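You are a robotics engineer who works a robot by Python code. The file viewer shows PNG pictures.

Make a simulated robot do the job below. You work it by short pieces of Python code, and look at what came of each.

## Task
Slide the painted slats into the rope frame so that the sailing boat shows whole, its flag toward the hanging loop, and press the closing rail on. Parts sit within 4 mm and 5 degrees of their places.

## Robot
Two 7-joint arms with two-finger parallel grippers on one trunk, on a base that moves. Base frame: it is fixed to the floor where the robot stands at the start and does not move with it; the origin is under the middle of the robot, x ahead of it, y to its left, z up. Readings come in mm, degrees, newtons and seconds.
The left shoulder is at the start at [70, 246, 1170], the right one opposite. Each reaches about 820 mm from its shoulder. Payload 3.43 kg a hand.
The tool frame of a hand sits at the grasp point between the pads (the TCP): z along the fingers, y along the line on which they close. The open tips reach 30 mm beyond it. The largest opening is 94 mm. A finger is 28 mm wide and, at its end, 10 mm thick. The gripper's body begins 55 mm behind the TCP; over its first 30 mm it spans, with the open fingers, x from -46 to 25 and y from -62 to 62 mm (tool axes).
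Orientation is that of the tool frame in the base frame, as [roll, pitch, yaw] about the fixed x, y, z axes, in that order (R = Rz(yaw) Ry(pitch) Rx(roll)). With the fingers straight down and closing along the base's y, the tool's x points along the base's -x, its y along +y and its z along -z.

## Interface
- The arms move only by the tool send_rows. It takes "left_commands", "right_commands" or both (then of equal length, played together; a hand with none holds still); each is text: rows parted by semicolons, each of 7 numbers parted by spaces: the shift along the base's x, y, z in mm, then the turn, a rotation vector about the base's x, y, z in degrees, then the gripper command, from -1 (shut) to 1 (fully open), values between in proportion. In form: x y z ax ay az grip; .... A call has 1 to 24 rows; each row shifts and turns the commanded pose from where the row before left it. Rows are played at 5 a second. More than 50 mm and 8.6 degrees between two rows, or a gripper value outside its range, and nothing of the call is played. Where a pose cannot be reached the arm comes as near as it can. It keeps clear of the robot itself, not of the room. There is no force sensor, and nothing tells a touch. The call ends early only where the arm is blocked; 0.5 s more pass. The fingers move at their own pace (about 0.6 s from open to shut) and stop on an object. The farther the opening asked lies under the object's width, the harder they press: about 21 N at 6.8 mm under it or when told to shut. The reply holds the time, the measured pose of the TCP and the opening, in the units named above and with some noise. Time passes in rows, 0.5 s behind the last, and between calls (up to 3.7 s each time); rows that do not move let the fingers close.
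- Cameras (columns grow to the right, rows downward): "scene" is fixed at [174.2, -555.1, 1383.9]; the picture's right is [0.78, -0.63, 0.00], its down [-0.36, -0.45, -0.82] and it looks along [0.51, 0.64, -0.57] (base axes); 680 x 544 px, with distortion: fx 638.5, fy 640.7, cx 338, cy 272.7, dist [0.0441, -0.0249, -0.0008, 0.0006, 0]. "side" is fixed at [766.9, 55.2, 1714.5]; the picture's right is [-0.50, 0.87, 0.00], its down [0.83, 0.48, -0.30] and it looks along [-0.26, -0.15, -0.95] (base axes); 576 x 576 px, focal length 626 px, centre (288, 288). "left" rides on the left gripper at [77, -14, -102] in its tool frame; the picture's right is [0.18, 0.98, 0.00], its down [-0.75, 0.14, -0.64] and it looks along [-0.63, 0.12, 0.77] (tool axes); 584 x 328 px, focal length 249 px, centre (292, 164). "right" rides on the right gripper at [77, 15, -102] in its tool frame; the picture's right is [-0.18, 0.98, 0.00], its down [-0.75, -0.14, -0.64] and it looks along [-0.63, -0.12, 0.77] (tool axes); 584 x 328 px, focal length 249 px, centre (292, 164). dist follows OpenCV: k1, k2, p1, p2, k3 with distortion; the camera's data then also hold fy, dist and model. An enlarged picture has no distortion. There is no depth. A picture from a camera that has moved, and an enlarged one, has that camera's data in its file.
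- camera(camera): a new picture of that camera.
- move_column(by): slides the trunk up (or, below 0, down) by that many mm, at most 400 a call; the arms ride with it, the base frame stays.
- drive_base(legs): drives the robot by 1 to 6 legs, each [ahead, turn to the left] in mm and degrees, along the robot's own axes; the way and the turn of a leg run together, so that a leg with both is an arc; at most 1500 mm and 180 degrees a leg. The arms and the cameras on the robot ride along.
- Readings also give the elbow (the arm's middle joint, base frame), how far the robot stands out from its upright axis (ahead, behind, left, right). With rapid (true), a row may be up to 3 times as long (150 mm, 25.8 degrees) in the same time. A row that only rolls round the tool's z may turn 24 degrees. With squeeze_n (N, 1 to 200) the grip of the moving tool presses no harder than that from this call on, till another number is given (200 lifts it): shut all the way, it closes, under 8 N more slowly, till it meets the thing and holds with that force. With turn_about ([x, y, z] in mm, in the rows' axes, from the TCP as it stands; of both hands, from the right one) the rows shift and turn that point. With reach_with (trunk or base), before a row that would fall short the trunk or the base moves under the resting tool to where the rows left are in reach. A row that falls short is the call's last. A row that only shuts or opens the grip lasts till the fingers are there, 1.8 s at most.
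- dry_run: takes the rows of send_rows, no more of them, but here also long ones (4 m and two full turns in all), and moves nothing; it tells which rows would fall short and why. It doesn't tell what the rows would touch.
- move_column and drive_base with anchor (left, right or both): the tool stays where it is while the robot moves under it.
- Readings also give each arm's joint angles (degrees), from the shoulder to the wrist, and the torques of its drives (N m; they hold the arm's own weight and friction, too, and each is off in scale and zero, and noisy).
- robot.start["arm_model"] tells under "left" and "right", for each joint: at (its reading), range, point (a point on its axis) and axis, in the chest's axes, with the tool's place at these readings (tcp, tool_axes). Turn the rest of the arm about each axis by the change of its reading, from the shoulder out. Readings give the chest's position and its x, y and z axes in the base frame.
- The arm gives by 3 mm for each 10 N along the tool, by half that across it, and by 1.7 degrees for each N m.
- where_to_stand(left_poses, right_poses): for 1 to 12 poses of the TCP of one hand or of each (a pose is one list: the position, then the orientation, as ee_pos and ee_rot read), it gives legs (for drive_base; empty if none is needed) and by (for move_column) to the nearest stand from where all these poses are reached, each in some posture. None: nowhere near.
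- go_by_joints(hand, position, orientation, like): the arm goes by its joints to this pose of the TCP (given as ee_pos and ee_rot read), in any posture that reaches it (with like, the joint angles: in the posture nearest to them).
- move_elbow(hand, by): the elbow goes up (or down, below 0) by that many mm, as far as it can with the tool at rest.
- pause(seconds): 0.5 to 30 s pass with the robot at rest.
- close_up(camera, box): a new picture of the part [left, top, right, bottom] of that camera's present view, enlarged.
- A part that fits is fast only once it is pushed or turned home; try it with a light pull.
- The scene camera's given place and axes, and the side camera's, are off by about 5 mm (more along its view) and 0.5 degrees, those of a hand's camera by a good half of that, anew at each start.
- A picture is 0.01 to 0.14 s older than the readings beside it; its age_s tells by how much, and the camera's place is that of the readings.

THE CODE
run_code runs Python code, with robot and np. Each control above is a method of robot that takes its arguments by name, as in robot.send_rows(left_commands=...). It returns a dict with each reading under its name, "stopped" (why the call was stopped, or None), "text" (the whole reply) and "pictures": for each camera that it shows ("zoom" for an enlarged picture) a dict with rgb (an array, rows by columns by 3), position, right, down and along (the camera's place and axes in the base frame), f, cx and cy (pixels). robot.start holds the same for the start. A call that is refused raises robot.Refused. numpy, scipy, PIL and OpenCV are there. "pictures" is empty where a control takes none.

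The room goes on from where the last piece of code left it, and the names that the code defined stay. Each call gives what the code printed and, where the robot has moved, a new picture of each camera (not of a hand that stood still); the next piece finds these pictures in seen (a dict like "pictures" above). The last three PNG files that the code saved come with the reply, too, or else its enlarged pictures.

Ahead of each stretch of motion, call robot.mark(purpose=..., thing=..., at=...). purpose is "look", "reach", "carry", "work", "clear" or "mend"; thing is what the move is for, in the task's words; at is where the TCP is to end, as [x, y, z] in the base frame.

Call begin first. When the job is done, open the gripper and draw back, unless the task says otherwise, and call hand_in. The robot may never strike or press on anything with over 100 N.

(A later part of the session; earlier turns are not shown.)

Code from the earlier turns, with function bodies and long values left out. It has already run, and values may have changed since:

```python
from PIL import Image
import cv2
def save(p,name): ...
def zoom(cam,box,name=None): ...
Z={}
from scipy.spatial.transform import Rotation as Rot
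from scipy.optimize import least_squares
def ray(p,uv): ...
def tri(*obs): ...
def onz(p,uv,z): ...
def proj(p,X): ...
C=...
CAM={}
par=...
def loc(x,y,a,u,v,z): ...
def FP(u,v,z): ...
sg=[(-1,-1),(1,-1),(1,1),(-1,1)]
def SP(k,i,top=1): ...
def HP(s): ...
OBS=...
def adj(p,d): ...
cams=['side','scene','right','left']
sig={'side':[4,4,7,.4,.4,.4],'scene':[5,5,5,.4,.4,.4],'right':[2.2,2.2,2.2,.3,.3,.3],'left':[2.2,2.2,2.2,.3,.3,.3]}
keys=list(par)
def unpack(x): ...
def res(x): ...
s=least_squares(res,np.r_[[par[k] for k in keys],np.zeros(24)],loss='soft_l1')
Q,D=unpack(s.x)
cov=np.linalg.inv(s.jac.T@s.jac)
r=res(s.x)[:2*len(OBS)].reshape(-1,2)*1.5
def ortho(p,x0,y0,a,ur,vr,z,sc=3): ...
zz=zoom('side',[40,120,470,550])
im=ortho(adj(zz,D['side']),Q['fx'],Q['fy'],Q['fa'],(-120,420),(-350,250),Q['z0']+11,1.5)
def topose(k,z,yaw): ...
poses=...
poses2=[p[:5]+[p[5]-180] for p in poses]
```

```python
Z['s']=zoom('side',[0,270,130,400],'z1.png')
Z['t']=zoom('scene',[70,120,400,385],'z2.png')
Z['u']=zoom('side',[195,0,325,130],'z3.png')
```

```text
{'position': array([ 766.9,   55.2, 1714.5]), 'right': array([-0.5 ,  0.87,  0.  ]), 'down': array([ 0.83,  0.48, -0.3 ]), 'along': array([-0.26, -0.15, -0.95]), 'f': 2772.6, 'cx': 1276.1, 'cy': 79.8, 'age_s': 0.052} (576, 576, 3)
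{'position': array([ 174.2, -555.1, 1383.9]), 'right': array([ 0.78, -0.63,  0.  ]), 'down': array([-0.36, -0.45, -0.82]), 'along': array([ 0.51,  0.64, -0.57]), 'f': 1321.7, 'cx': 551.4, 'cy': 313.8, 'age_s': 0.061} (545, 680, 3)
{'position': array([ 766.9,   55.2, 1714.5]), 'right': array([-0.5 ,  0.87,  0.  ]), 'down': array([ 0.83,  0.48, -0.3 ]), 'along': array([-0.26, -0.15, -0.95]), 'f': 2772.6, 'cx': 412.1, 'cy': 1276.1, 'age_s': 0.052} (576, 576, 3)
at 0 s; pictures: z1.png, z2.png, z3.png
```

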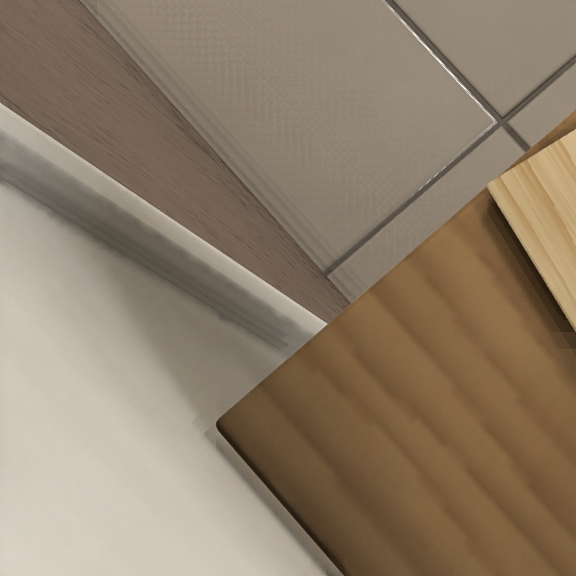

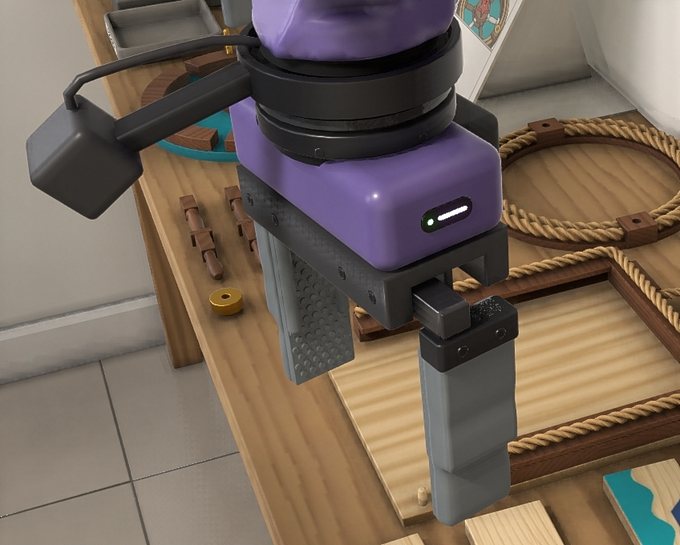

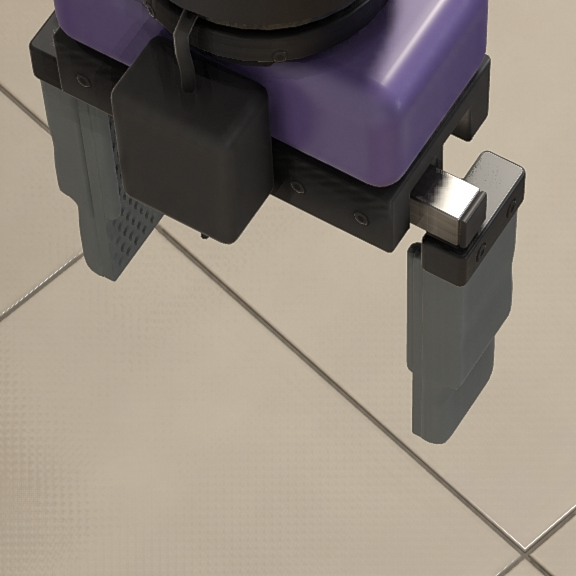

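```python
def toF(X,q=None):
    q=q or Q
    a=np.radians(q['fa']);d=np.array(X)[...,:2]-[q['fx'],q['fy']]
    return np.stack([d@[np.cos(a),np.sin(a)],d@[-np.sin(a),np.cos(a)],np.array(X)[...,2]-q['z0']],-1)
ps=adj(Z['s'],D['side'])
for uv in [(82,0),(352,300)]:print('door foot',toF(onz(ps,uv,0)))
for uv in [(217,424),(345,576)]:print('table',toF(onz(ps,uv,800)))
pr=adj(robot.start['pictures']['right'],D['right'])
for uv in [(80,76),(244,90),(258,88),(292,91),(258,98),(288,101)]:print('right',uv,toF(onz(pr,uv,0)),toF(onz(pr,uv,100)))
def Rm(rpy): return Rot.from_euler('xyz',rpy,degrees=True).as_matrix()
def box(x0,x1,y0,y1,z0,z1):
    c=np.array([[x,y,z] for x in(x0,x1) for y in(y0,y1) for z in(z0,z1)],float)
    return [(c[i],c[j]) for i in range(8) for j in range(i) if (c[i]!=c[j]).sum()==1]
def draw(p,segs,name,T=None,col=(0,255,0),up=1,img=None):
    im=p['rgb'].copy() if img is None else img
    if up>1 and img is None: im=cv2.resize(im,None,fx=up,fy=up,interpolation=cv2.INTER_CUBIC)
    for a,b in segs:
        if T is not None:a=T[0]+T[1]@a;b=T[0]+T[1]@b
        A=(proj(p,a)*up-.5)*16;B=(proj(p,b)*up-.5)*16
        cv2.line(im,tuple(int(v) for v in A),tuple(int(v) for v in B),col,1,cv2.LINE_AA,4)
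    if name:Image.fromarray(im).save(name)
    return im
T0=(np.array(robot.start['right_ee_pos']),Rm(robot.start['right_ee_rot']))
segs=box(-14,14,47,57,10,30)+box(-14,14,-57,-47,10,30)+box(-25,25,-47,47,-100,-55)
draw(adj(Z['t'],D['scene']),segs,'z1.png',T0,up=2);draw(adj(Z['u'],D['side']),segs,'z2.png',T0,up=2)
Z['v']=zoom('right',[0,40,320,220],'z3.png')
```

```text
door foot [ 400.02 -899.01 -800.13]
door foot [ 399.51 -619.76 -800.13]
table [ 392.73 -301.52   -0.13]
table [ 393.73 -232.69   -0.13]
right (80, 76) [  407.98 -1288.    -800.13] [  362.56 -1206.13  -700.13]
right (244, 90) [ 406.83 -504.7  -800.13] [ 361.51 -488.66 -700.13]
right (258, 88) [ 390.01 -435.12 -800.13] [ 346.1  -424.93 -700.13]
right (292, 91) [ 390.13 -265.52 -800.13] [ 346.22 -269.59 -700.13]
right (258, 98) [ 443.31 -434.91 -800.13] [ 394.93 -424.74 -700.13]
right (288, 101) [ 445.78 -281.08 -800.13] [ 397.18 -283.84 -700.13]
{'position': array([ 287.4, -199.6, 1189.5]), 'right': array([0.18, 0.98, 0.  ]), 'down': array([ 0.75, -0.14,  0.64]), 'along': array([ 0.63, -0.12, -0.77]), 'f': 454.2, 'cx': 532.1, 'cy': 226.0, 'age_s': 0.038} (328, 584, 3)
at 0 s; pictures: z1.png, z2.png, z3.png
```

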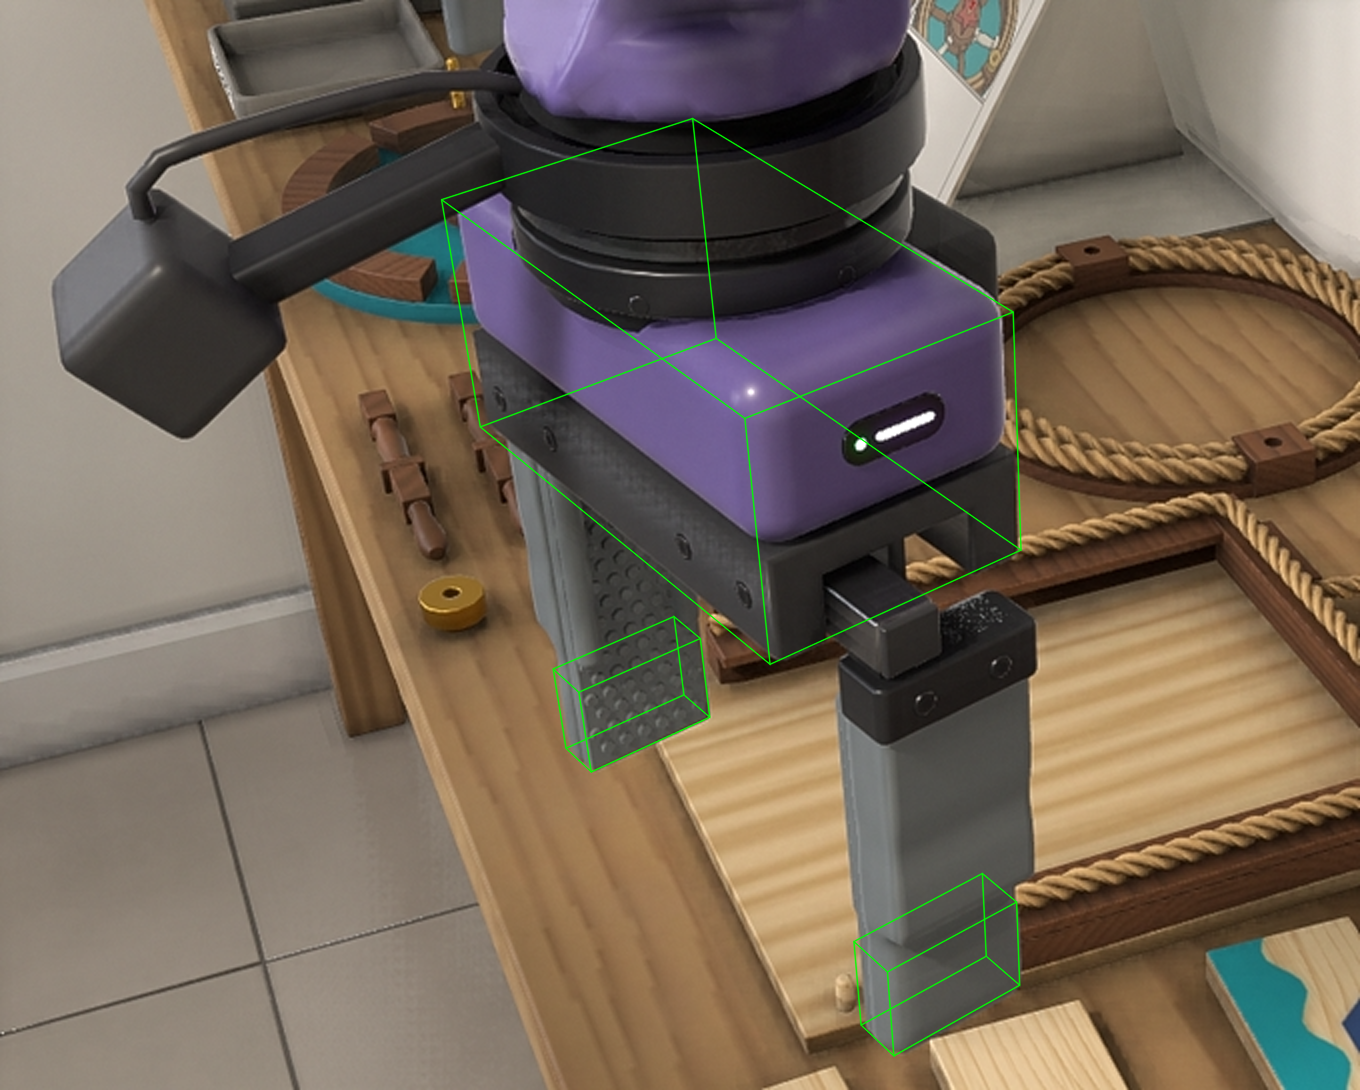

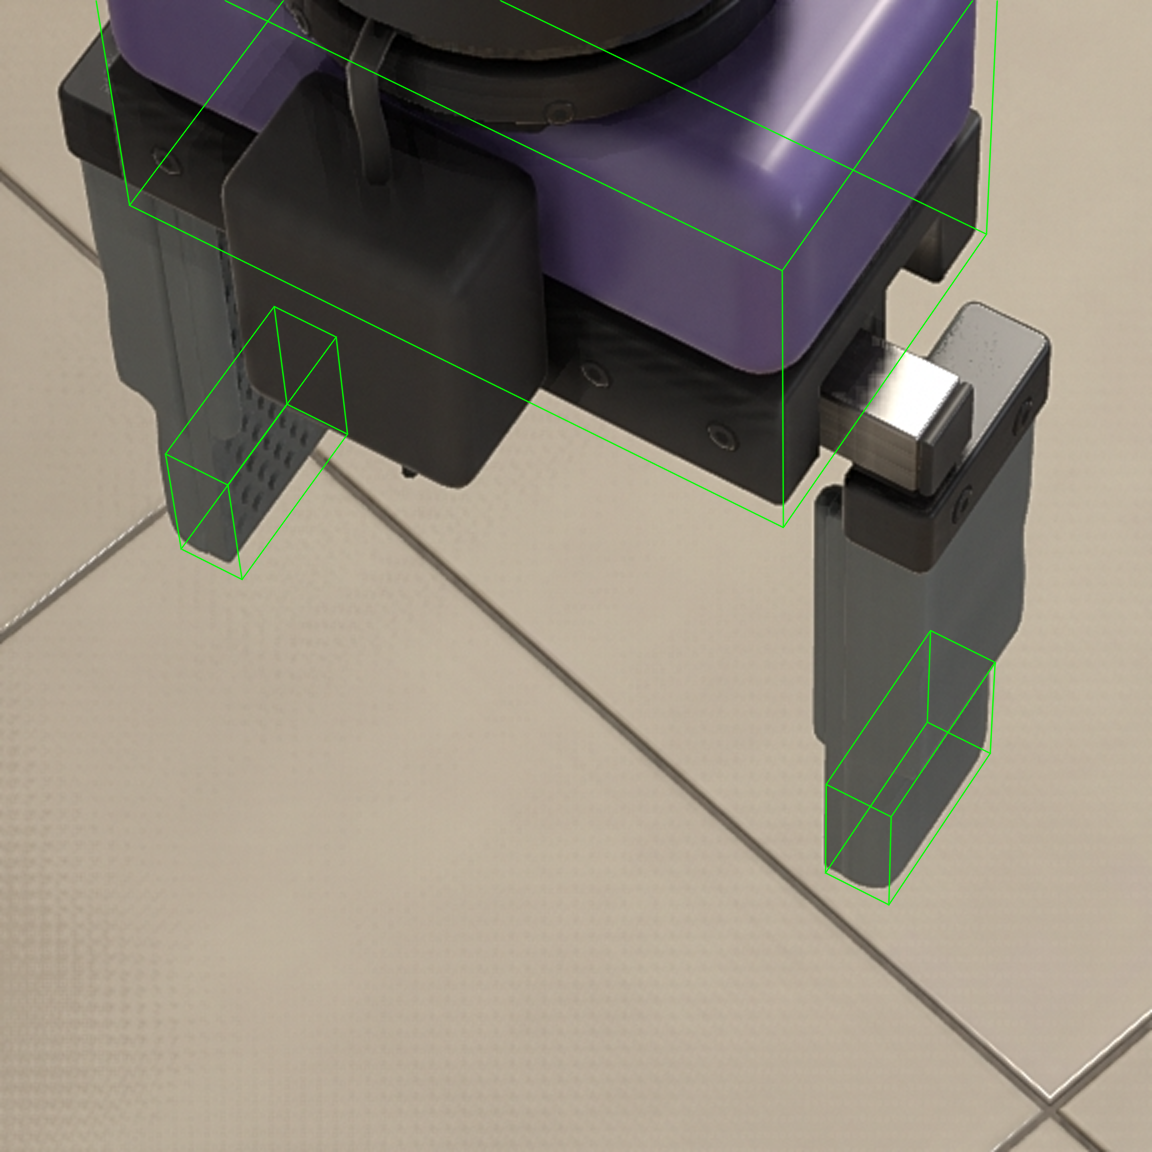

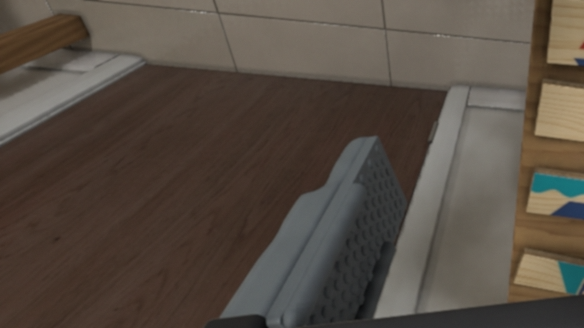

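```python
AM=robot.start['arm_model']['right']
at=np.array(AM['at']);rng=np.array(AM['range']);pt=np.array(AM['point']);ax=np.array(AM['axis']);ax/=np.linalg.norm(ax,axis=1)[:,None]
def fk(j):
    R=np.eye(3);t=np.zeros(3);pts=[]
    for i in range(7):
        pts.append(R@pt[i]+t)
        Ri=Rot.from_rotvec(ax[i]*np.radians(j[i]-at[i])).as_matrix()
        t=R@(pt[i]-Ri@pt[i])+t;R=R@Ri
    return R@np.array(AM['tcp'])+t,R@np.array(AM['tool_axes']).T,np.array(pts)
def Rz(a):return Rot.from_euler('z',a,degrees=True).as_matrix()
def Rtool(yaw,tilt=0):
    # tool x points along yaw; fingers down, tips leaning toward the frame's +u by tilt
    v=Rz(Q['fa'])[:,1]
    return Rot.from_rotvec(-v*np.radians(tilt)).as_matrix()@Rm([180,0,yaw])
def ik(X,R,B,j0):
    Rb=Rz(B[2]);Xc=Rb.T@(np.array(X)-[B[0],B[1],B[3]]);Rc=Rb.T@R
    def f(j):
        p,r,_=fk(j);return np.r_[p-Xc,Rot.from_matrix(r@Rc.T).as_rotvec()*300,(j-j0)*0.01]
    s=least_squares(f,np.clip(j0,rng[:,0]+1.1,rng[:,1]-1.1),bounds=(rng[:,0]+1,rng[:,1]-1))
    return s.x,np.linalg.norm(s.fun[:6]),Rb@fk(s.x)[2][3]+[B[0],B[1],B[3]]
def FX(u,v,z):return loc(Q['fx'],Q['fy'],Q['fa'],u,v,Q['z0']+z)
def seq():
    S=[]
    for k,fl in (('F',1),('U',0),('L',1),('H',0)):
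        y=Q[k+'a']+(90 if fl else 270)
        S+=[(k,[Q[k+'x'],Q[k+'y'],831],Rtool(y))]
        if fl:S+=[('mid',[500,-40,900],Rtool(170))]
        S+=[('mouth',FX(0,0,39),Rtool(Q['fa']+270))]
        if k=='F':S+=[('deep',FX(190,0,39),Rtool(Q['fa']+270))]
        if k=='U':S+=[('mid',[500,-40,900],Rtool(170))]
    S+=[('R',[Q['Rx'],Q['Ry'],840],Rtool(Q['Ra']+270,5)),('Rup',[Q['Rx']-10,Q['Ry'],890],Rtool(Q['Ra']+270,5)),('mouth',FX(16,0,50),Rtool(Q['fa']+270))]
    return S
for d,th,h in [(110,30,1170),(110,30,1100),(100,40,1170),(110,40,1120),(120,50,1170)]:
    t=np.radians(th);B=[d/t*np.sin(t),d/t*(1-np.cos(t)),th,h]
    print('B',np.round(B),'u',toF([B[0],B[1],0])[0]+70)
    j=at.copy()
    for n,X,R in seq():
        j,e,el=ik(X,R,B,j);print('  ',n,j.round(0),round(e,1),el.round(0))
```

```text
B [ 105.   28.   30. 1170.] u -300.5153090596938
   F [140.  22. -22. 143.  13.   9.  91.] 1.3 [ 513. -158. 1356.]
   mid [153.   2.  -2. 143.  -1. -12.  44.] 5.5 [ 432.  -79. 1413.]
   mouth [135.  -5.  14. 127. -34. -12.   8.] 0.0 [ 467.  -12. 1354.]
   deep [125.  22.   8.  99. -30. -37. -14.] 0.0 [ 547. -123. 1302.]
   U [140.  46. -17. 102. -34. -35. -31.] 0.0 [ 523. -263. 1300.]
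   mouth [136.  -8.  13. 127. -19. -11.  -6.] 0.0 [ 457.   -1. 1355.]
   mid [152.  -9.  -4. 143.  48. -16.   1.] 5.4 [ 406.  -34. 1409.]
   L [139.  57. -12. 143.  48.  43.  20.] 48.3 [ 518. -302. 1266.]
   mid [151.  44.   6. 143.  82.  48. -87.] 5.3 [ 498. -260. 1340.]
   mouth [ 125.   22.   26.  127.   85.   39. -152.] 0.0 [ 543. -116. 1307.]
   H [ 142.   30.  -24.  130.   90.    7. -171.] 18.9 [ 517. -198. 1345.]
   mouth [ 132.    8.   18.  127.  104.   23. -155.] 0.0 [ 507.  -59. 1340.]
   R [ 123.   25.   -3.   97.   90.   15. -171.] 103.6 [ 555. -140. 1287.]
   Rup [ 132.   24.   -6.  104.   90.   16. -171.] 110.8 [ 536. -147. 1323.]
   mouth [ 132.   14.   19.  126.  102.   29. -161.] 0.0 [ 518.  -89. 1339.]
B [ 105.   28.   30. 1100.] u -300.5153090596938
   F [140. -13. -31. 143.  85. -35.  55.] 29.7 [ 439.   -3. 1301.]
   mid [167. -22.  -6. 143.  53. -41.  11.] 16.2 [ 314.  -14. 1356.]
   mouth [152. -13.  13. 132.  21. -22. -36.] 0.0 [ 389.  -12. 1336.]
   deep [137.   3.  -7. 103.  15. -39. -45.] 0.0 [ 487.  -55. 1291.]
   U [144.  25. -29. 106.   8. -36. -62.] 0.0 [ 505. -182. 1292.]
   mouth [152. -13.  13. 132.  21. -22. -37.] 0.0 [ 389.  -12. 1336.]
   mid [167. -22.  -6. 143.  53. -41.  11.] 16.2 [ 314.  -14. 1356.]
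   L [135. -22. -23. 143.  90. -40.  59.] 83.8 [ 423.   40. 1274.]
   mid [167. -22.  -6. 143.  53. -41.  11.] 16.2 [ 314.  -14. 1356.]
   mouth [152. -13.  13. 132.  21. -22. -36.] 0.0 [ 389.  -12. 1336.]
   H [154.  18. -30. 132.   1. -19. -66.] 0.0 [ 463. -167. 1333.]
   mouth [152. -12.  13. 132.  20. -22. -36.] 0.0 [ 390.  -13. 1336.]
   R [125.  17. -11.  76.   9. -50. -53.] 0.0 [ 544. -109. 1233.]
   Rup [133.  16. -13.  80.  10. -54. -51.] 0.0 [ 524. -113. 1268.]
   mouth [153. -10.  11. 131.  17. -25. -35.] 0.0 [ 394.  -24. 1340.]
B [  92.   34.   40. 1170.] u -314.4464903780928
   F [155.  41. -44. 143.  40.  13.  46.] 9.7 [ 517. -199. 1348.]
   mid [142. -18. -23. 143.  84. -34. -25.] 29.6 [ 401.   75. 1373.]
   mouth [137.  -4.   1. 134.  44.  -4. -73.] 0.0 [ 457.   47. 1361.]
   deep [127.   6. -20. 106.  37. -29. -72.] 0.0 [ 518.   16. 1321.]
   U [134.  33. -41. 103.  33. -29. -90.] 0.0 [ 557. -127. 1314.]
   mouth [137.  -5.   1. 134.  46.  -5. -75.] 0.0 [ 456.   48. 1361.]
   mid [140. -21. -25. 143.  88. -38. -25.] 29.6 [ 393.   88. 1364.]
   L [127.  25. -29. 143. 151. -21. -35.] 58.7 [ 561.  -74. 1302.]
   mid [140. -22. -25. 143.  89. -39. -25.] 29.6 [ 392.   90. 1362.]
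   mouth [137.  -5.   1. 134.  48.  -5. -76.] 0.0 [ 455.   49. 1361.]
   H [ 146.   32.  -42.  129.   27.   -7. -104.] 0.0 [ 529. -145. 1351.]
   mouth [137.  -5.   1. 134.  49.  -5. -77.] 0.0 [ 455.   49. 1361.]
   R [116.  20. -28.  78.  36. -42. -77.] 0.0 [ 569.  -34. 1264.]
   Rup [125.  17. -31.  84.  36. -44. -76.] 0.0 [ 550.  -32. 1305.]
   mouth [139.  -5.  -2. 134.  42.  -8. -71.] 0.0 [ 452.   42. 1369.]
B [ 101.   37.   40. 1120.] u -306.46716227173505
   F [133.   4. -45. 143.  96. -35.  32.] 38.9 [ 513.    5. 1300.]
   mid [152. -22. -26. 143.  67. -44.  -5.] 48.2 [ 367.   64. 1349.]
   mouth [150.  -7.   2. 140.  31. -12. -55.] 0.0 [ 422.   29. 1353.]
   deep [138.   8. -20. 112.  24. -32. -61.] 0.0 [ 507.   -9. 1314.]
   U [147.  32. -46. 109.  19. -31. -79.] 0.0 [ 535. -142. 1306.]
   mouth [150.  -7.   2. 140.  34. -12. -57.] 0.0 [ 420.   31. 1353.]
   mid [152. -22. -26. 143.  67. -44.  -5.] 48.2 [ 367.   64. 1349.]
   L [128.   8. -37. 143. 102. -31.  24.] 93.8 [ 533.    3. 1275.]
   mid [152. -22. -26. 143.  67. -44.  -5.] 48.2 [ 367.   64. 1349.]
   mouth [150.  -7.   2. 140.  31. -12. -55.] 0.0 [ 422.   29. 1353.]
   H [157.  26. -48. 135.  10. -13. -86.] 0.0 [ 497. -143. 1343.]
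   mouth [150.  -7.   2. 140.  32. -12. -55.] 0.0 [ 421.   30. 1353.]
   R [128.  23. -26.  84.  20. -42. -67.] 0.0 [ 564.  -61. 1261.]
   Rup [136.  20. -29.  89.  20. -46. -66.] 0.0 [ 540.  -62. 1296.]
   mouth [151.  -6.  -1. 139.  29. -16. -53.] 0.0 [ 420.   21. 1359.]
B [ 105.   49.   50. 1170.] u -305.8258906297169
   F [169.  46. -75. 143.  -3.  10.  77.] 19.8 [ 541. -171. 1344.]
   mid [169.  36. -43. 143. -56. -23.  76.] 66.6 [ 523. -127. 1384.]
   mouth [ 138.   14.   -9.  143. -141.   -8.  106.] 9.1 [ 529.   58. 1359.]
   deep [ 135.   21.  -30.  117. -159.   20.   91.] 0.0 [ 560.   26. 1341.]
   U [ 149.   45.  -60.  107. -163.   25.   68.] 0.0 [ 580. -116. 1321.]
   mouth [ 138.   10.   -9.  143. -163.   -7.  128.] 9.1 [ 519.   71. 1360.]
   mid [ 152.   19.  -39.  143. -160.   13.  171.] 66.4 [ 517.  -15. 1396.]
   L [ 86.   8. -40. 143. -73.  80. 151.] 66.0 [ 566.  122. 1130.]
   mid [ 152.   19.  -39.  143. -160.   13.  171.] 66.4 [ 517.  -15. 1396.]
   mouth [ 138.   10.   -9.  143. -163.   -7.  128.] 9.1 [ 519.   71. 1360.]
   H [ 164.   43.  -68.  132. -163.    4.   67.] 0.0 [ 546. -146. 1353.]
   mouth [ 138.   10.   -9.  143. -163.   -7.  128.] 9.1 [ 519.   71. 1360.]
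   R [ 126.   33.  -38.   89. -163.   34.   75.] 0.0 [ 601.  -10. 1289.]
   Rup [ 134.   27.  -43.   95. -163.   38.   73.] 0.0 [ 578.   -2. 1327.]
   mouth [ 141.   11.  -12.  143. -163.   -3.  123.] 6.9 [ 515.   58. 1373.]
at 0 s; pictures: none, as the robot has not moved
```

```python
for j4 in (2,10,20,30,45,60,90,120,135,144):
    j=at.copy();j[3]=j4;p=fk(j)[2];print(j4,round(np.linalg.norm(p[5]-p[1])),end='; ')
print()
for d,th,h in [(60,0.01,1170),(100,0.01,1170),(100,0.01,1100),(60,15,1170),(60,15,1100),(90,10,1130),(0.01,20,1100)]:
    t=np.radians(th);B=[d/t*np.sin(t),d/t*(1-np.cos(t)),th,h]
    print('B',np.round(B))
    j=at.copy()
    for n,X,R in seq():
        j,e,el=ik(X,R,B,j)
        if n in('F','L','R','deep','U') or e>1 or n=='mouth':print('  ',n,j.round(0),round(e,1),el.round(0))
```

```text
2 625; 10 627; 20 625; 30 618; 45 599; 60 570; 90 484; 120 365; 135 296; 144 253; 
B [  60.    0.    0. 1170.]
   F [130. -12.  10. 110.   6. -22. 129.] 0.0 [ 366. -181. 1328.]
   mouth [110. -11.  44.  84. -41. -55.  13.] 0.0 [ 400. -169. 1245.]
   deep [ 80. -20.  51.  11. -31. -88. -19.] 1.8 [ 386. -125. 1105.]
   U [ 77.  -3.  54.   3. -28. -93. -31.] 29.0 [ 406. -209. 1086.]
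   mouth [106.  -7.  49.  84. -48. -60.  18.] 0.0 [ 409. -187. 1228.]
   L [136. -18.  15. 123.  16. -12. 118.] 0.0 [ 341. -147. 1345.]
   mouth [113. -15.  40.  84. -35. -51.   8.] 0.0 [ 392. -154. 1257.]
   mouth [113. -15.  40.  84. -34. -51.   8.] 0.0 [ 391. -153. 1258.]
   R [ 81. -10.  56.  11. -42. -76. -36.] 76.0 [ 405. -172. 1110.]
   Rup [ 85. -10.  60.  11. -42. -83. -34.] 60.3 [ 408. -170. 1130.]
   mouth [106.  -7.  49.  82. -46. -62.  15.] 0.0 [ 409. -191. 1232.]
B [ 100.    0.    0. 1170.]
   F [133. -14.  11. 118.  10. -15. 124.] 0.0 [ 394. -171. 1340.]
   mouth [115. -14.  43.  92. -42. -49.  17.] 0.0 [ 430. -158. 1267.]
   deep [ 95.  -9.  45.  48. -33. -72.  -9.] 0.0 [ 454. -181. 1173.]
   U [102.  20.  38.  67. -38. -63. -17.] 0.0 [ 447. -327. 1205.]
   mouth [114. -13.  44.  92. -43. -50.  18.] 0.0 [ 432. -162. 1264.]
   L [138. -20.  18. 130.  26.  -6. 108.] 0.0 [ 371. -139. 1352.]
   mouth [120. -19.  38.  92. -32. -43.   9.] 0.0 [ 415. -135. 1282.]
   mouth [120. -19.  38.  92. -32. -43.   9.] 0.0 [ 414. -135. 1283.]
   R [ 82. -12.  36.  11. -21. -77. -36.] 43.5 [ 443. -168. 1108.]
   Rup [ 86. -12.  40.  11. -21. -85. -33.] 27.7 [ 447. -165. 1129.]
   mouth [122. -19.  37.  91. -25. -44.   3.] 0.0 [ 409. -133. 1291.]
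B [ 100.    0.    0. 1100.]
   F [146. -10.  14. 123.   8. -25. 131.] 0.0 [ 351. -188. 1320.]
   mouth [121.  -7.  50.  96. -38. -58.  19.] 0.0 [ 423. -188. 1232.]
   deep [103.  -5.  50.  55. -31. -79.  -5.] 0.0 [ 453. -198. 1145.]
   U [109.  24.  42.  73. -38. -72. -12.] 0.0 [ 434. -346. 1170.]
   mouth [120.  -6.  51.  96. -40. -59.  21.] 0.0 [ 426. -192. 1228.]
   L [155. -17.  22. 135.  24. -18. 117.] 0.0 [ 312. -151. 1336.]
   mouth [127. -12.  46.  96. -30. -52.  12.] 0.0 [ 406. -166. 1251.]
   mouth [127. -12.  45.  96. -29. -52.  11.] 0.0 [ 404. -164. 1252.]
   R [ 88. -13.  34.  11. -13. -86. -34.] 33.7 [ 448. -166. 1068.]
   Rup [ 93. -13.  38.  11. -13. -93. -31.] 22.5 [ 449. -164. 1090.]
   mouth [132. -15.  41.  95. -18. -51.   2.] 0.0 [ 389. -151. 1266.]
B [  59.    8.   15. 1170.]
   F [133.   1.  -2. 124.   9. -11. 117.] 0.0 [ 416. -158. 1347.]
   mouth [119.   1.  33. 102. -45. -41.  17.] 0.0 [ 444. -135. 1291.]
   deep [102.  12.  37.  64. -33. -64.  -9.] 0.0 [ 477. -178. 1208.]
   U [109.  39.  28.  75. -39. -58. -19.] 0.0 [ 457. -317. 1224.]
   mouth [119.   2.  33. 102. -45. -42.  18.] 0.0 [ 444. -136. 1290.]
   L [136.  -3.   4. 136.  24.   1. 100.] 0.0 [ 401. -135. 1356.]
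   mouth [123.  -4.  28. 102. -35. -36.   9.] 0.0 [ 429. -112. 1304.]
   mouth [123.  -5.  28. 102. -34. -36.   8.] 0.0 [ 427. -109. 1305.]
   R [ 82.   5.  32.  11. -13. -79. -38.] 19.4 [ 467. -145. 1106.]
   Rup [ 87.   4.  33.  11. -11. -87. -35.] 3.4 [ 470. -143. 1128.]
   mouth [127. -10.  22. 101. -16. -34.  -8.] 0.0 [ 408.  -89. 1319.]
B [  59.    8.   15. 1100.]
   F [148.   1.  -3. 129.   6. -21. 125.] 0.0 [ 366. -173. 1329.]
   mouth [127.   8.  39. 106. -40. -52.  19.] 0.0 [ 433. -171. 1256.]
   deep [110.  15.  40.  69. -31. -71.  -5.] 0.0 [ 471. -196. 1178.]
   U [119.  43.  29.  80. -39. -68. -14.] 0.0 [ 439. -337. 1186.]
   mouth [126.   9.  40. 106. -42. -53.  20.] 0.0 [ 436. -175. 1252.]
   L [153.  -6.   4. 142.  23. -13. 110.] 0.0 [ 333. -139. 1343.]
   mouth [131.   3.  34. 106. -32. -46.  11.] 0.0 [ 416. -148. 1272.]
   mouth [132.   1.  33. 106. -30. -45.   9.] 0.0 [ 412. -143. 1276.]
   R [ 88.   5.  39.  11. -16. -89. -35.] 9.5 [ 472. -144. 1068.]
   mouth [133.   1.  31. 104. -25. -47.   5.] 0.0 [ 408. -144. 1281.]
B [  90.    8.   10. 1130.]
   F [142.  -4.   3. 129.  10. -15. 122.] 0.0 [ 395. -166. 1340.]
   mouth [124.  -1.  40. 105. -42. -47.  20.] 0.0 [ 446. -156. 1273.]
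   deep [107.   8.  41.  69. -33. -67.  -5.] 0.0 [ 483. -195. 1195.]
   U [115.  36.  30.  82. -40. -62. -14.] 0.0 [ 456. -338. 1210.]
   mouth [124.  -0.  40. 105. -43. -48.  21.] 0.0 [ 448. -159. 1271.]
   L [147. -10.  11. 141.  25.  -6. 107.] 0.0 [ 370. -138. 1352.]
   mouth [128.  -6.  36. 105. -33. -42.  12.] 0.0 [ 429. -134. 1288.]
   mouth [129.  -7.  35. 105. -32. -41.  11.] 0.0 [ 427. -131. 1290.]
   R [ 85.  -1.  41.  11. -20. -86. -34.] 6.5 [ 479. -149. 1084.]
   Rup [ 86.  -4.  44.   3. -18. -97. -32.] 5.6 [ 475. -133. 1091.]
   mouth [130.  -6.  34. 103. -27. -42.   6.] 0.0 [ 424. -134. 1295.]
B [   0.    0.   20. 1100.]
   F [145.   7.  -8. 121.   3. -27. 129.] 0.0 [ 342. -181. 1317.]
   mouth [124.  15.  36.  99. -39. -57.  14.] 0.0 [ 404. -177. 1238.]
   deep [104.  17.  42.  54. -28. -78. -11.] 0.0 [ 435. -175. 1149.]
   U [112.  44.  33.  66. -35. -74. -19.] 0.0 [ 414. -313. 1160.]
   mouth [123.  17.  38.  99. -41. -58.  16.] 0.0 [ 408. -183. 1233.]
   L [150.  -3.  -4. 134.  20. -18. 112.] 0.0 [ 308. -139. 1335.]
   mouth [128.   9.  30.  99. -30. -51.   7.] 0.0 [ 389. -152. 1257.]
   mouth [129.   8.  29.  99. -29. -50.   5.] 0.0 [ 386. -148. 1260.]
   R [ 89.  10.  24.  11.  -3. -84. -39.] 42.1 [ 432. -145. 1068.]
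   Rup [ 93.  10.  27.  11.  -4. -91. -36.] 30.8 [ 434. -144. 1090.]
   mouth [133.  -0.  20.  97. -11. -47. -10.] 0.0 [ 362. -117. 1278.]
at 0 s; pictures: none, as the robot has not moved
```

```python
robot.mark(purpose="reach",thing="flag slat",at=[Q['Fx'],Q['Fy'],831])
r=robot.drive_base(legs=[[0,20]]);print(r['text'])
r=robot.move_column(by=-70);print(r['text'])
rr=[robot.camera(camera='right') for i in range(6)]
print(rr[0].keys())
for r in rr: print(r.get('right_ee_pos'),r.get('right_ee_rot'),r['pictures']['right']['position'])
```

```text
time_s: 1.7
left_ee_pos: [401.0, 329.1, 1112.8]
left_ee_rot: [180.0, 0.1, -159.9]
left_grip_width: 93.9
left_joint angles: [158.8, 9.7, 19.3, 100.2, 3.5, -74.8, 43.9]
left_joint torques: [13.13, -2.29, 1.4, -6.41, -0.02, -0.19, 0.31]
left_elbow: [89.0, 334.2, 1427.7]
right_ee_pos: [417.2, -75.6, 1086.2]
right_ee_rot: [179.9, 0.2, -159.9]
right_grip_width: 94.0
right_joint angles: [169.5, 43.5, 26.1, 130.7, -24.4, -81.2, 71.0]
right_joint torques: [7.96, -3.71, 4.82, -5.11, 0.03, 0.08, 0.06]
right_elbow: [276.4, -364.3, 1381.9]
trunk travel left (down, up): [-750.0, 90.0]
robot x, y, heading: [1.3, 0.5, 20.2]
stands out: [550.0, 272.0, 347.0, 514.0]
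chest position: [1.4, 0.3, 1171.3]
chest axes: [[0.9389, 0.3441, 0.0], [-0.3441, 0.9389, 0.0008], [0.0003, -0.0008, 1.0]]
time_s: 3.2
left_ee_pos: [402.2, 329.8, 1045.3]
left_ee_rot: [180.0, 0.2, -159.9]
left_grip_width: 93.9
left_joint angles: [158.9, 9.7, 19.3, 100.0, 3.6, -74.9, 44.0]
left_joint torques: [13.22, -2.34, 1.32, -5.45, -0.09, -0.04, 0.21]
left_elbow: [91.6, 336.2, 1355.0]
right_ee_pos: [418.6, -75.9, 1017.4]
right_ee_rot: [179.9, 0.2, -159.9]
right_grip_width: 94.0
right_joint angles: [169.6, 43.4, 26.1, 130.6, -24.3, -81.1, 70.9]
right_joint torques: [7.17, -4.56, 4.58, -5.03, 0.0, 0.08, 0.06]
right_elbow: [278.4, -361.9, 1306.8]
trunk travel left (down, up): [-680.0, 160.0]
robot x, y, heading: [1.3, 0.5, 20.2]
stands out: [550.0, 272.0, 349.0, 512.0]
chest position: [0.5, -0.8, 1099.4]
chest axes: [[0.9391, 0.3437, 0.0001], [-0.3437, 0.9391, 0.0], [-0.0001, -0.0001, 1.0]]
dict_keys(['stopped', 'text', 'taken', 'pictures'])
None None [ 339.3  -89.5 1120.4]
None None [ 339.3  -89.5 1120.4]
None None [ 339.3  -89.5 1120.4]
None None [ 339.3  -89.5 1120.4]
None None [ 339.3  -89.5 1120.4]
None None [ 339.3  -89.5 1120.4]
at 3 s; pictures: scene, right, left, side
```

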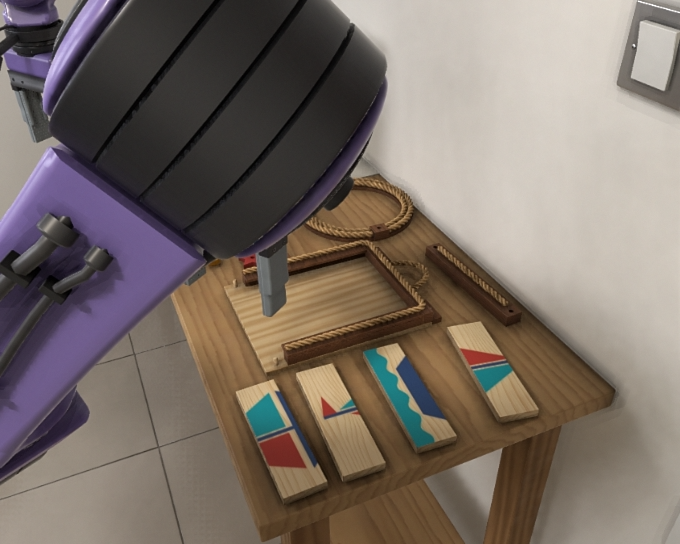

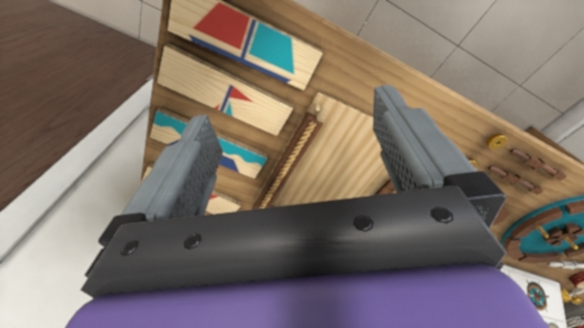

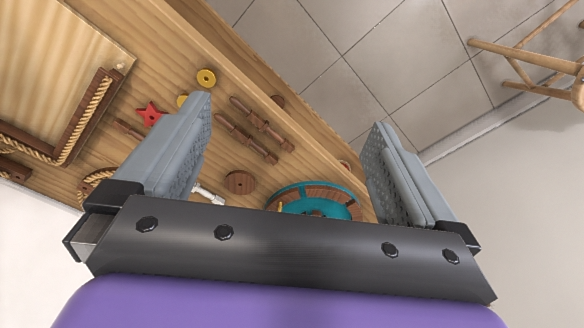

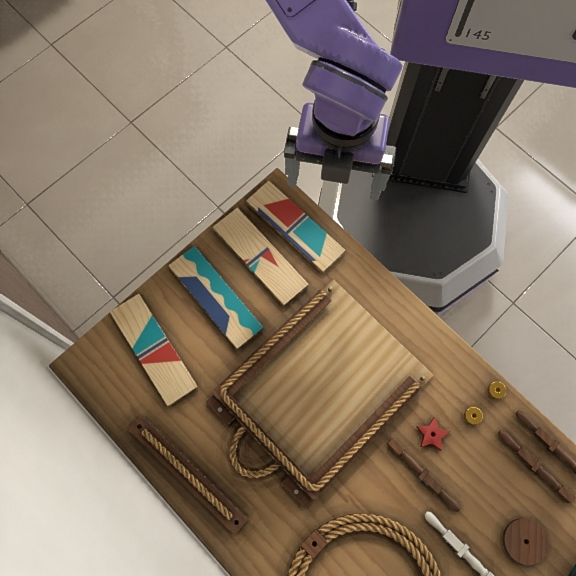

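```python
print(rr[0]['text'])
Z['w']=zoom('scene',[215,255,345,380],'z1.png')
Z['x']=zoom('right',[150,0,350,112],'z2.png')
Z['y']=zoom('right',[145,70,345,182],'z3.png')
```

```text
taken
{'position': array([ 174.2, -555.1, 1383.9]), 'right': array([ 0.78, -0.63,  0.  ]), 'down': array([-0.36, -0.45, -0.82]), 'along': array([ 0.51,  0.64, -0.57]), 'f': 2796.8, 'cx': 593.5, 'cy': 77.3, 'age_s': 0.081} (545, 680, 3)
{'position': array([ 339.3,  -89.5, 1120.4]), 'right': array([-0.17,  0.99,  0.  ]), 'down': array([0.76, 0.13, 0.64]), 'along': array([ 0.63,  0.11, -0.77]), 'f': 727.8, 'cx': 414.6, 'cy': 478.9, 'age_s': 0.025} (328, 584, 3)
{'position': array([ 339.3,  -89.5, 1120.4]), 'right': array([-0.17,  0.99,  0.  ]), 'down': array([0.76, 0.13, 0.64]), 'along': array([ 0.63,  0.11, -0.77]), 'f': 727.8, 'cx': 429.2, 'cy': 275.0, 'age_s': 0.025} (328, 584, 3)
at 3 s; pictures: z1.png, z2.png, z3.png
```

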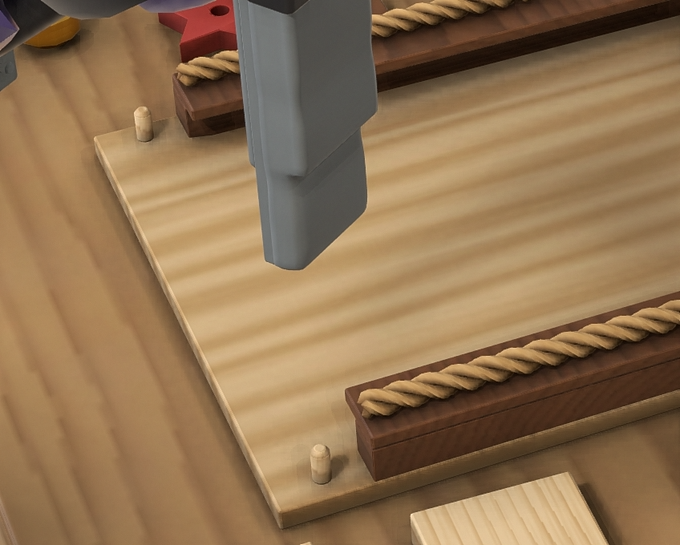

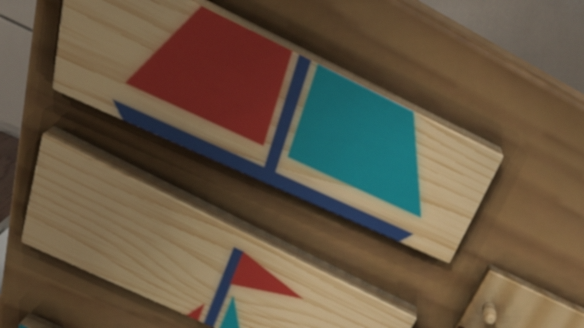

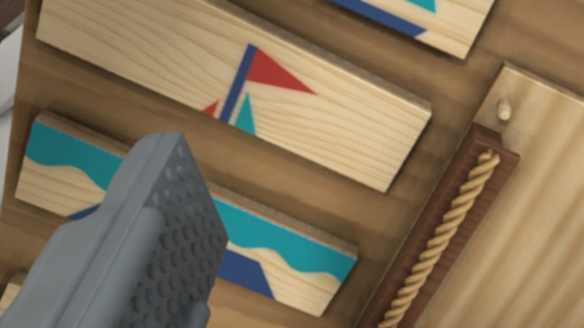

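```python
cmd=dict(p=np.array([418.0,-76.2,1017.8]),yaw=200.15,tilt=0.,w=94.,R=Rtool(200.15))
LOG=[]
def ease(n,a=0.25):
    # trapezoid speed profile, n steps -> fractions
    t=(np.arange(2000)+.5)/2000;v=np.minimum(1,np.minimum(t,1-t)/a);c=np.r_[0,np.cumsum(v)];c/=c[-1]
    return np.interp(np.arange(1,n+1)/n,np.linspace(0,1,2001),c)
def poly(pts,r=25):
    pts=[np.array(p,float) for p in pts];out=[pts[0]]
    for i in range(1,len(pts)-1):
        a,b,c=pts[i-1],pts[i],pts[i+1];la,lc=np.linalg.norm(a-b),np.linalg.norm(c-b)
        ri=r[i-1] if np.ndim(r) else r
        A=b+(a-b)/la*min(ri,la*(.5 if i>1 else .9));Cc=b+(c-b)/lc*min(ri,lc*(.5 if i<len(pts)-2 else .9))
        for t in np.linspace(0,1,12):out.append((1-t)**2*A+2*t*(1-t)*b+t*t*Cc)
    out.append(pts[-1]);out=np.array(out)
    s=np.r_[0,np.cumsum(np.linalg.norm(np.diff(out,axis=0),axis=1))]
    return lambda f:np.array([np.interp(f*s[-1],s,out[:,k]) for k in range(3)])
def ramp(n,span,a=0.15):
    i0,i1=span if span else (0,n)
    return np.r_[np.zeros(i0),ease(i1-i0,a) if i1-i0>1 else [1.],np.ones(n-i1)]
def plan(pts,n,yaw=None,tilt=None,w=None,ys=None,ws=None,ts=None,r=25,a=0.3,start=None):
    st=start or cmd
    f=poly([st['p']]+list(pts),r) if len(pts) else (lambda x:st['p'])
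    yaw=st['yaw'] if yaw is None else yaw;tilt=st['tilt'] if tilt is None else tilt;w=st['w'] if w is None else w
    return [dict(p=f(e),yaw=st['yaw']+(yaw-st['yaw'])*y,tilt=st['tilt']+(tilt-st['tilt'])*t,w=st['w']+(w-st['w'])*g) for e,y,g,t in zip(ease(n,a),ramp(n,ys,.1),ramp(n,ws),ramp(n,ts))]
TRIM=np.eye(3)
def rows(PL):
    out=[];p,R=cmd['p'],cmd['R']
    for s_ in PL:
        s_['R']=TRIM@Rtool(s_['yaw'],s_['tilt'])
        d=s_['p']-p;rv=np.degrees(Rot.from_matrix(s_['R']@R.T).as_rotvec())
        assert np.linalg.norm(d)<=50 and np.linalg.norm(rv)<=8.6,(d,rv)
        out.append(' '.join('%.3f'%v for v in [*d,*rv,np.clip(s_['w']/47-1,-1,1)]));p,R=s_['p'],s_['R']
    return '; '.join(out)
def dry(PL): print(robot.dry_run(right_commands=rows(PL))['text'])
def go(PL,**kw):
    global last
    r=robot.send_rows(right_commands=rows(PL),**kw);last=r
    cmd.update(PL[-1])
    e=np.array(r['right_ee_pos'])-cmd['p'];er=np.degrees(Rot.from_matrix(Rm(r['right_ee_rot'])@cmd['R'].T).as_rotvec())
    LOG.append((dict(cmd),r))
    print('t',r['time_s'],'stopped',r['stopped'],'pos',r['right_ee_pos'],'rot',r['right_ee_rot'],'w',r['right_grip_width'],'\n err',e,'rot err',er,'\n j',r['right_joint angles'],'tq',r['right_joint torques'],'chest',r['chest position'],list(r['pictures']))
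    if r['stopped']:print(r['text'])
    return r
PL=plan([[Q['Fx'],Q['Fy'],930],[Q['Fx'],Q['Fy'],870]],18,yaw=Q['Fa']+90,w=64,r=50)
dry(PL)
```

```text
every row is in reach
at 3 s; pictures: scene, side
```

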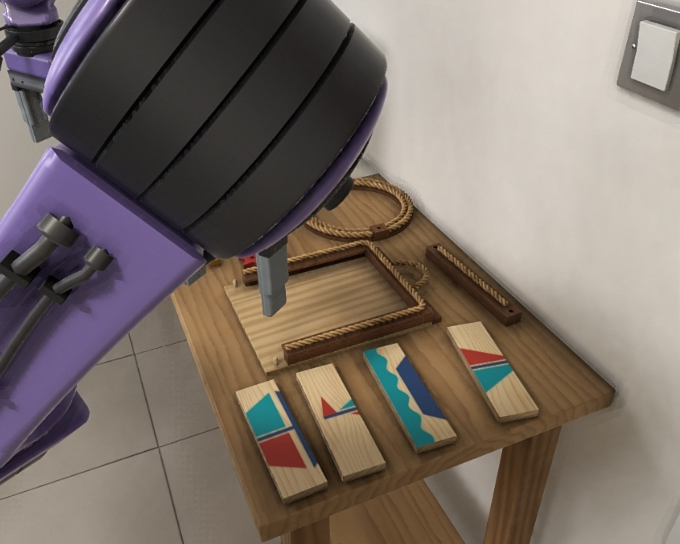

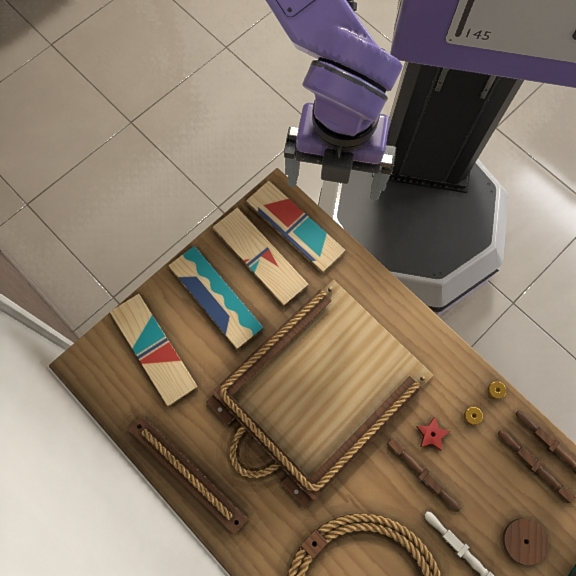

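```python
PL=plan([[Q['Fx'],Q['Fy'],930],[Q['Fx'],Q['Fy'],862]],18,yaw=Q['Fa']+90,w=64,r=50)
robot.mark(purpose="reach",thing="flag slat",at=[Q['Fx'],Q['Fy'],831])
r=go(PL)
Z['A']=zoom('right',[120,0,460,191],'z1.png')
Z['B']=zoom('scene',[270,340,410,490],'z2.png')
Z['C']=zoom('side',[195,190,325,320],'z3.png')
```

```text
t 7.6 stopped None pos [498.1, -145.1, 861.1] rot [-180.0, 0.0, 71.1] w 64.7 
 err [ 0.93  1.62 -0.9 ] rot err [ 0.    0.   -0.29] 
 j [151.6, 33.8, 2.9, 122.4, -41.8, -45.9, 172.5] tq [9.95, -4.53, 4.07, -3.93, 0.0, -0.03, -0.02] chest [0.8, 0.6, 1100.0] []
{'position': array([534.7, -78.2, 964. ]), 'right': array([ 0.87, -0.49,  0.  ]), 'down': array([-0.38, -0.67,  0.64]), 'along': array([-0.31, -0.56, -0.77]), 'f': 428.0, 'cx': 295.4, 'cy': 281.6, 'age_s': 0.038} (328, 584, 3)
{'position': array([ 174.2, -555.1, 1383.9]), 'right': array([ 0.78, -0.63,  0.  ]), 'down': array([-0.36, -0.45, -0.82]), 'along': array([ 0.51,  0.64, -0.57]), 'f': 2340.8, 'cx': 332.7, 'cy': -245.6, 'age_s': 0.094} (545, 680, 3)
{'position': array([ 766.9,   55.2, 1714.5]), 'right': array([-0.5 ,  0.87,  0.  ]), 'down': array([ 0.83,  0.48, -0.3 ]), 'along': array([-0.26, -0.15, -0.95]), 'f': 2772.6, 'cx': 412.1, 'cy': 434.2, 'age_s': 0.085} (576, 576, 3)
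at 8 s; pictures: scene, right, side, z1.png, z2.png, z3.png
```

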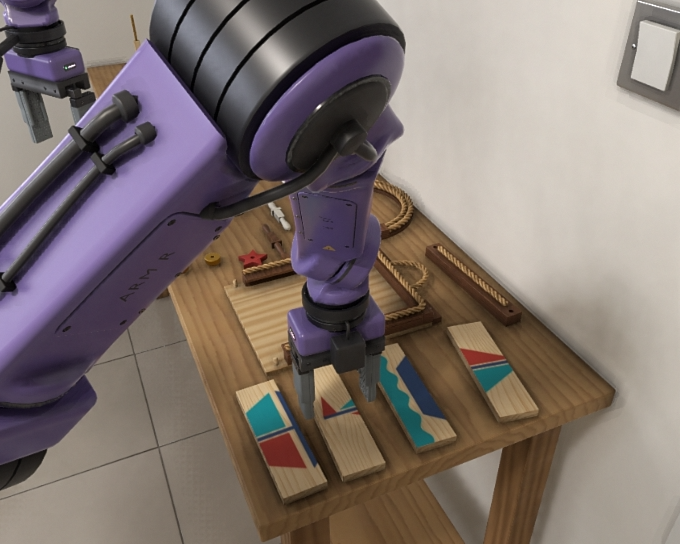

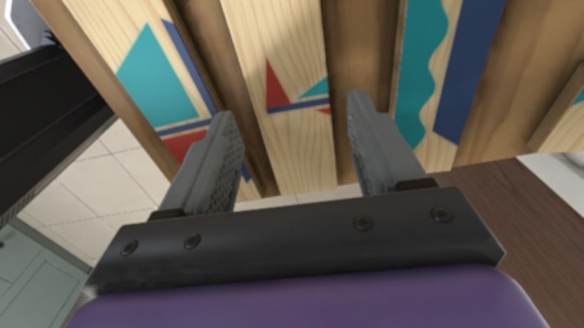

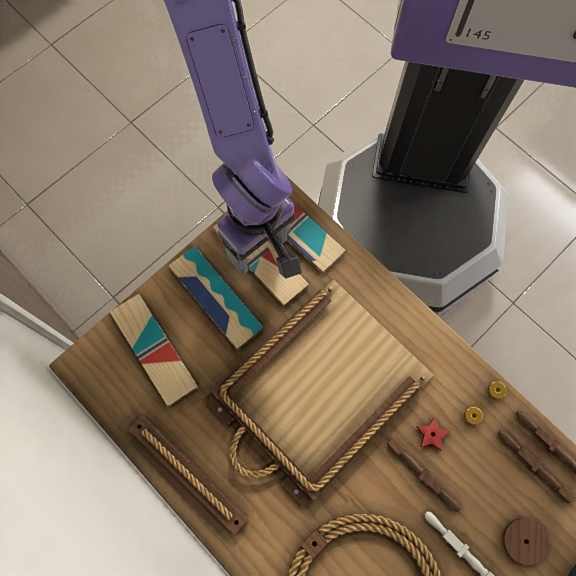

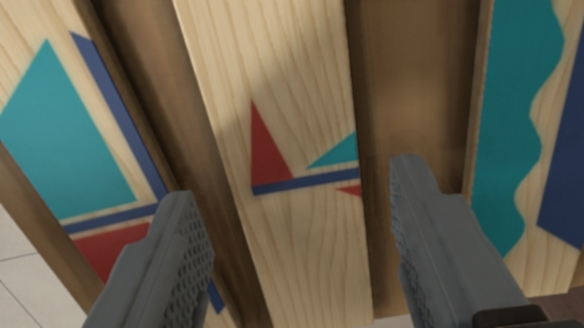

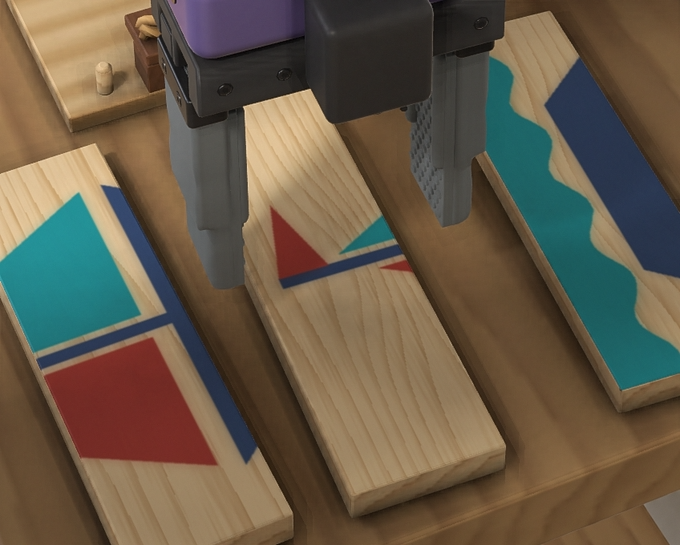

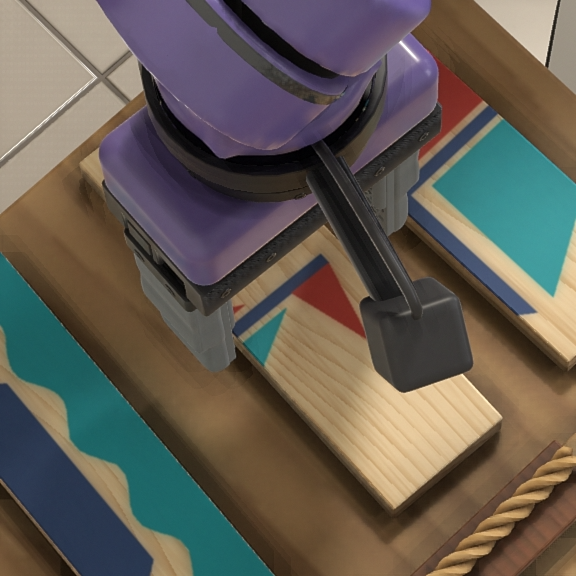

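```python
Z['D']=zoom('side',[225,205,321,301],'z1.png')
Z['E']=zoom('scene',[285,330,395,430],'z2.png')
Z['G']=zoom('right',[100,70,480,283],'z3.png')
```

```text
{'position': array([ 766.9,   55.2, 1714.5]), 'right': array([-0.5 ,  0.87,  0.  ]), 'down': array([ 0.83,  0.48, -0.3 ]), 'along': array([-0.26, -0.15, -0.95]), 'f': 3754.6, 'cx': 378.0, 'cy': 498.0, 'age_s': 0.085} (576, 576, 3)
{'position': array([ 174.2, -555.1, 1383.9]), 'right': array([ 0.78, -0.63,  0.  ]), 'down': array([-0.36, -0.45, -0.82]), 'along': array([ 0.51,  0.64, -0.57]), 'f': 3504.6, 'cx': 329.1, 'cy': -313.5, 'age_s': 0.094} (545, 680, 3)
{'position': array([534.7, -78.2, 964. ]), 'right': array([ 0.87, -0.49,  0.  ]), 'down': array([-0.38, -0.67,  0.64]), 'along': array([-0.31, -0.56, -0.77]), 'f': 383.1, 'cx': 295.1, 'cy': 144.8, 'age_s': 0.038} (328, 584, 3)
at 8 s; pictures: z1.png, z2.png, z3.png
```

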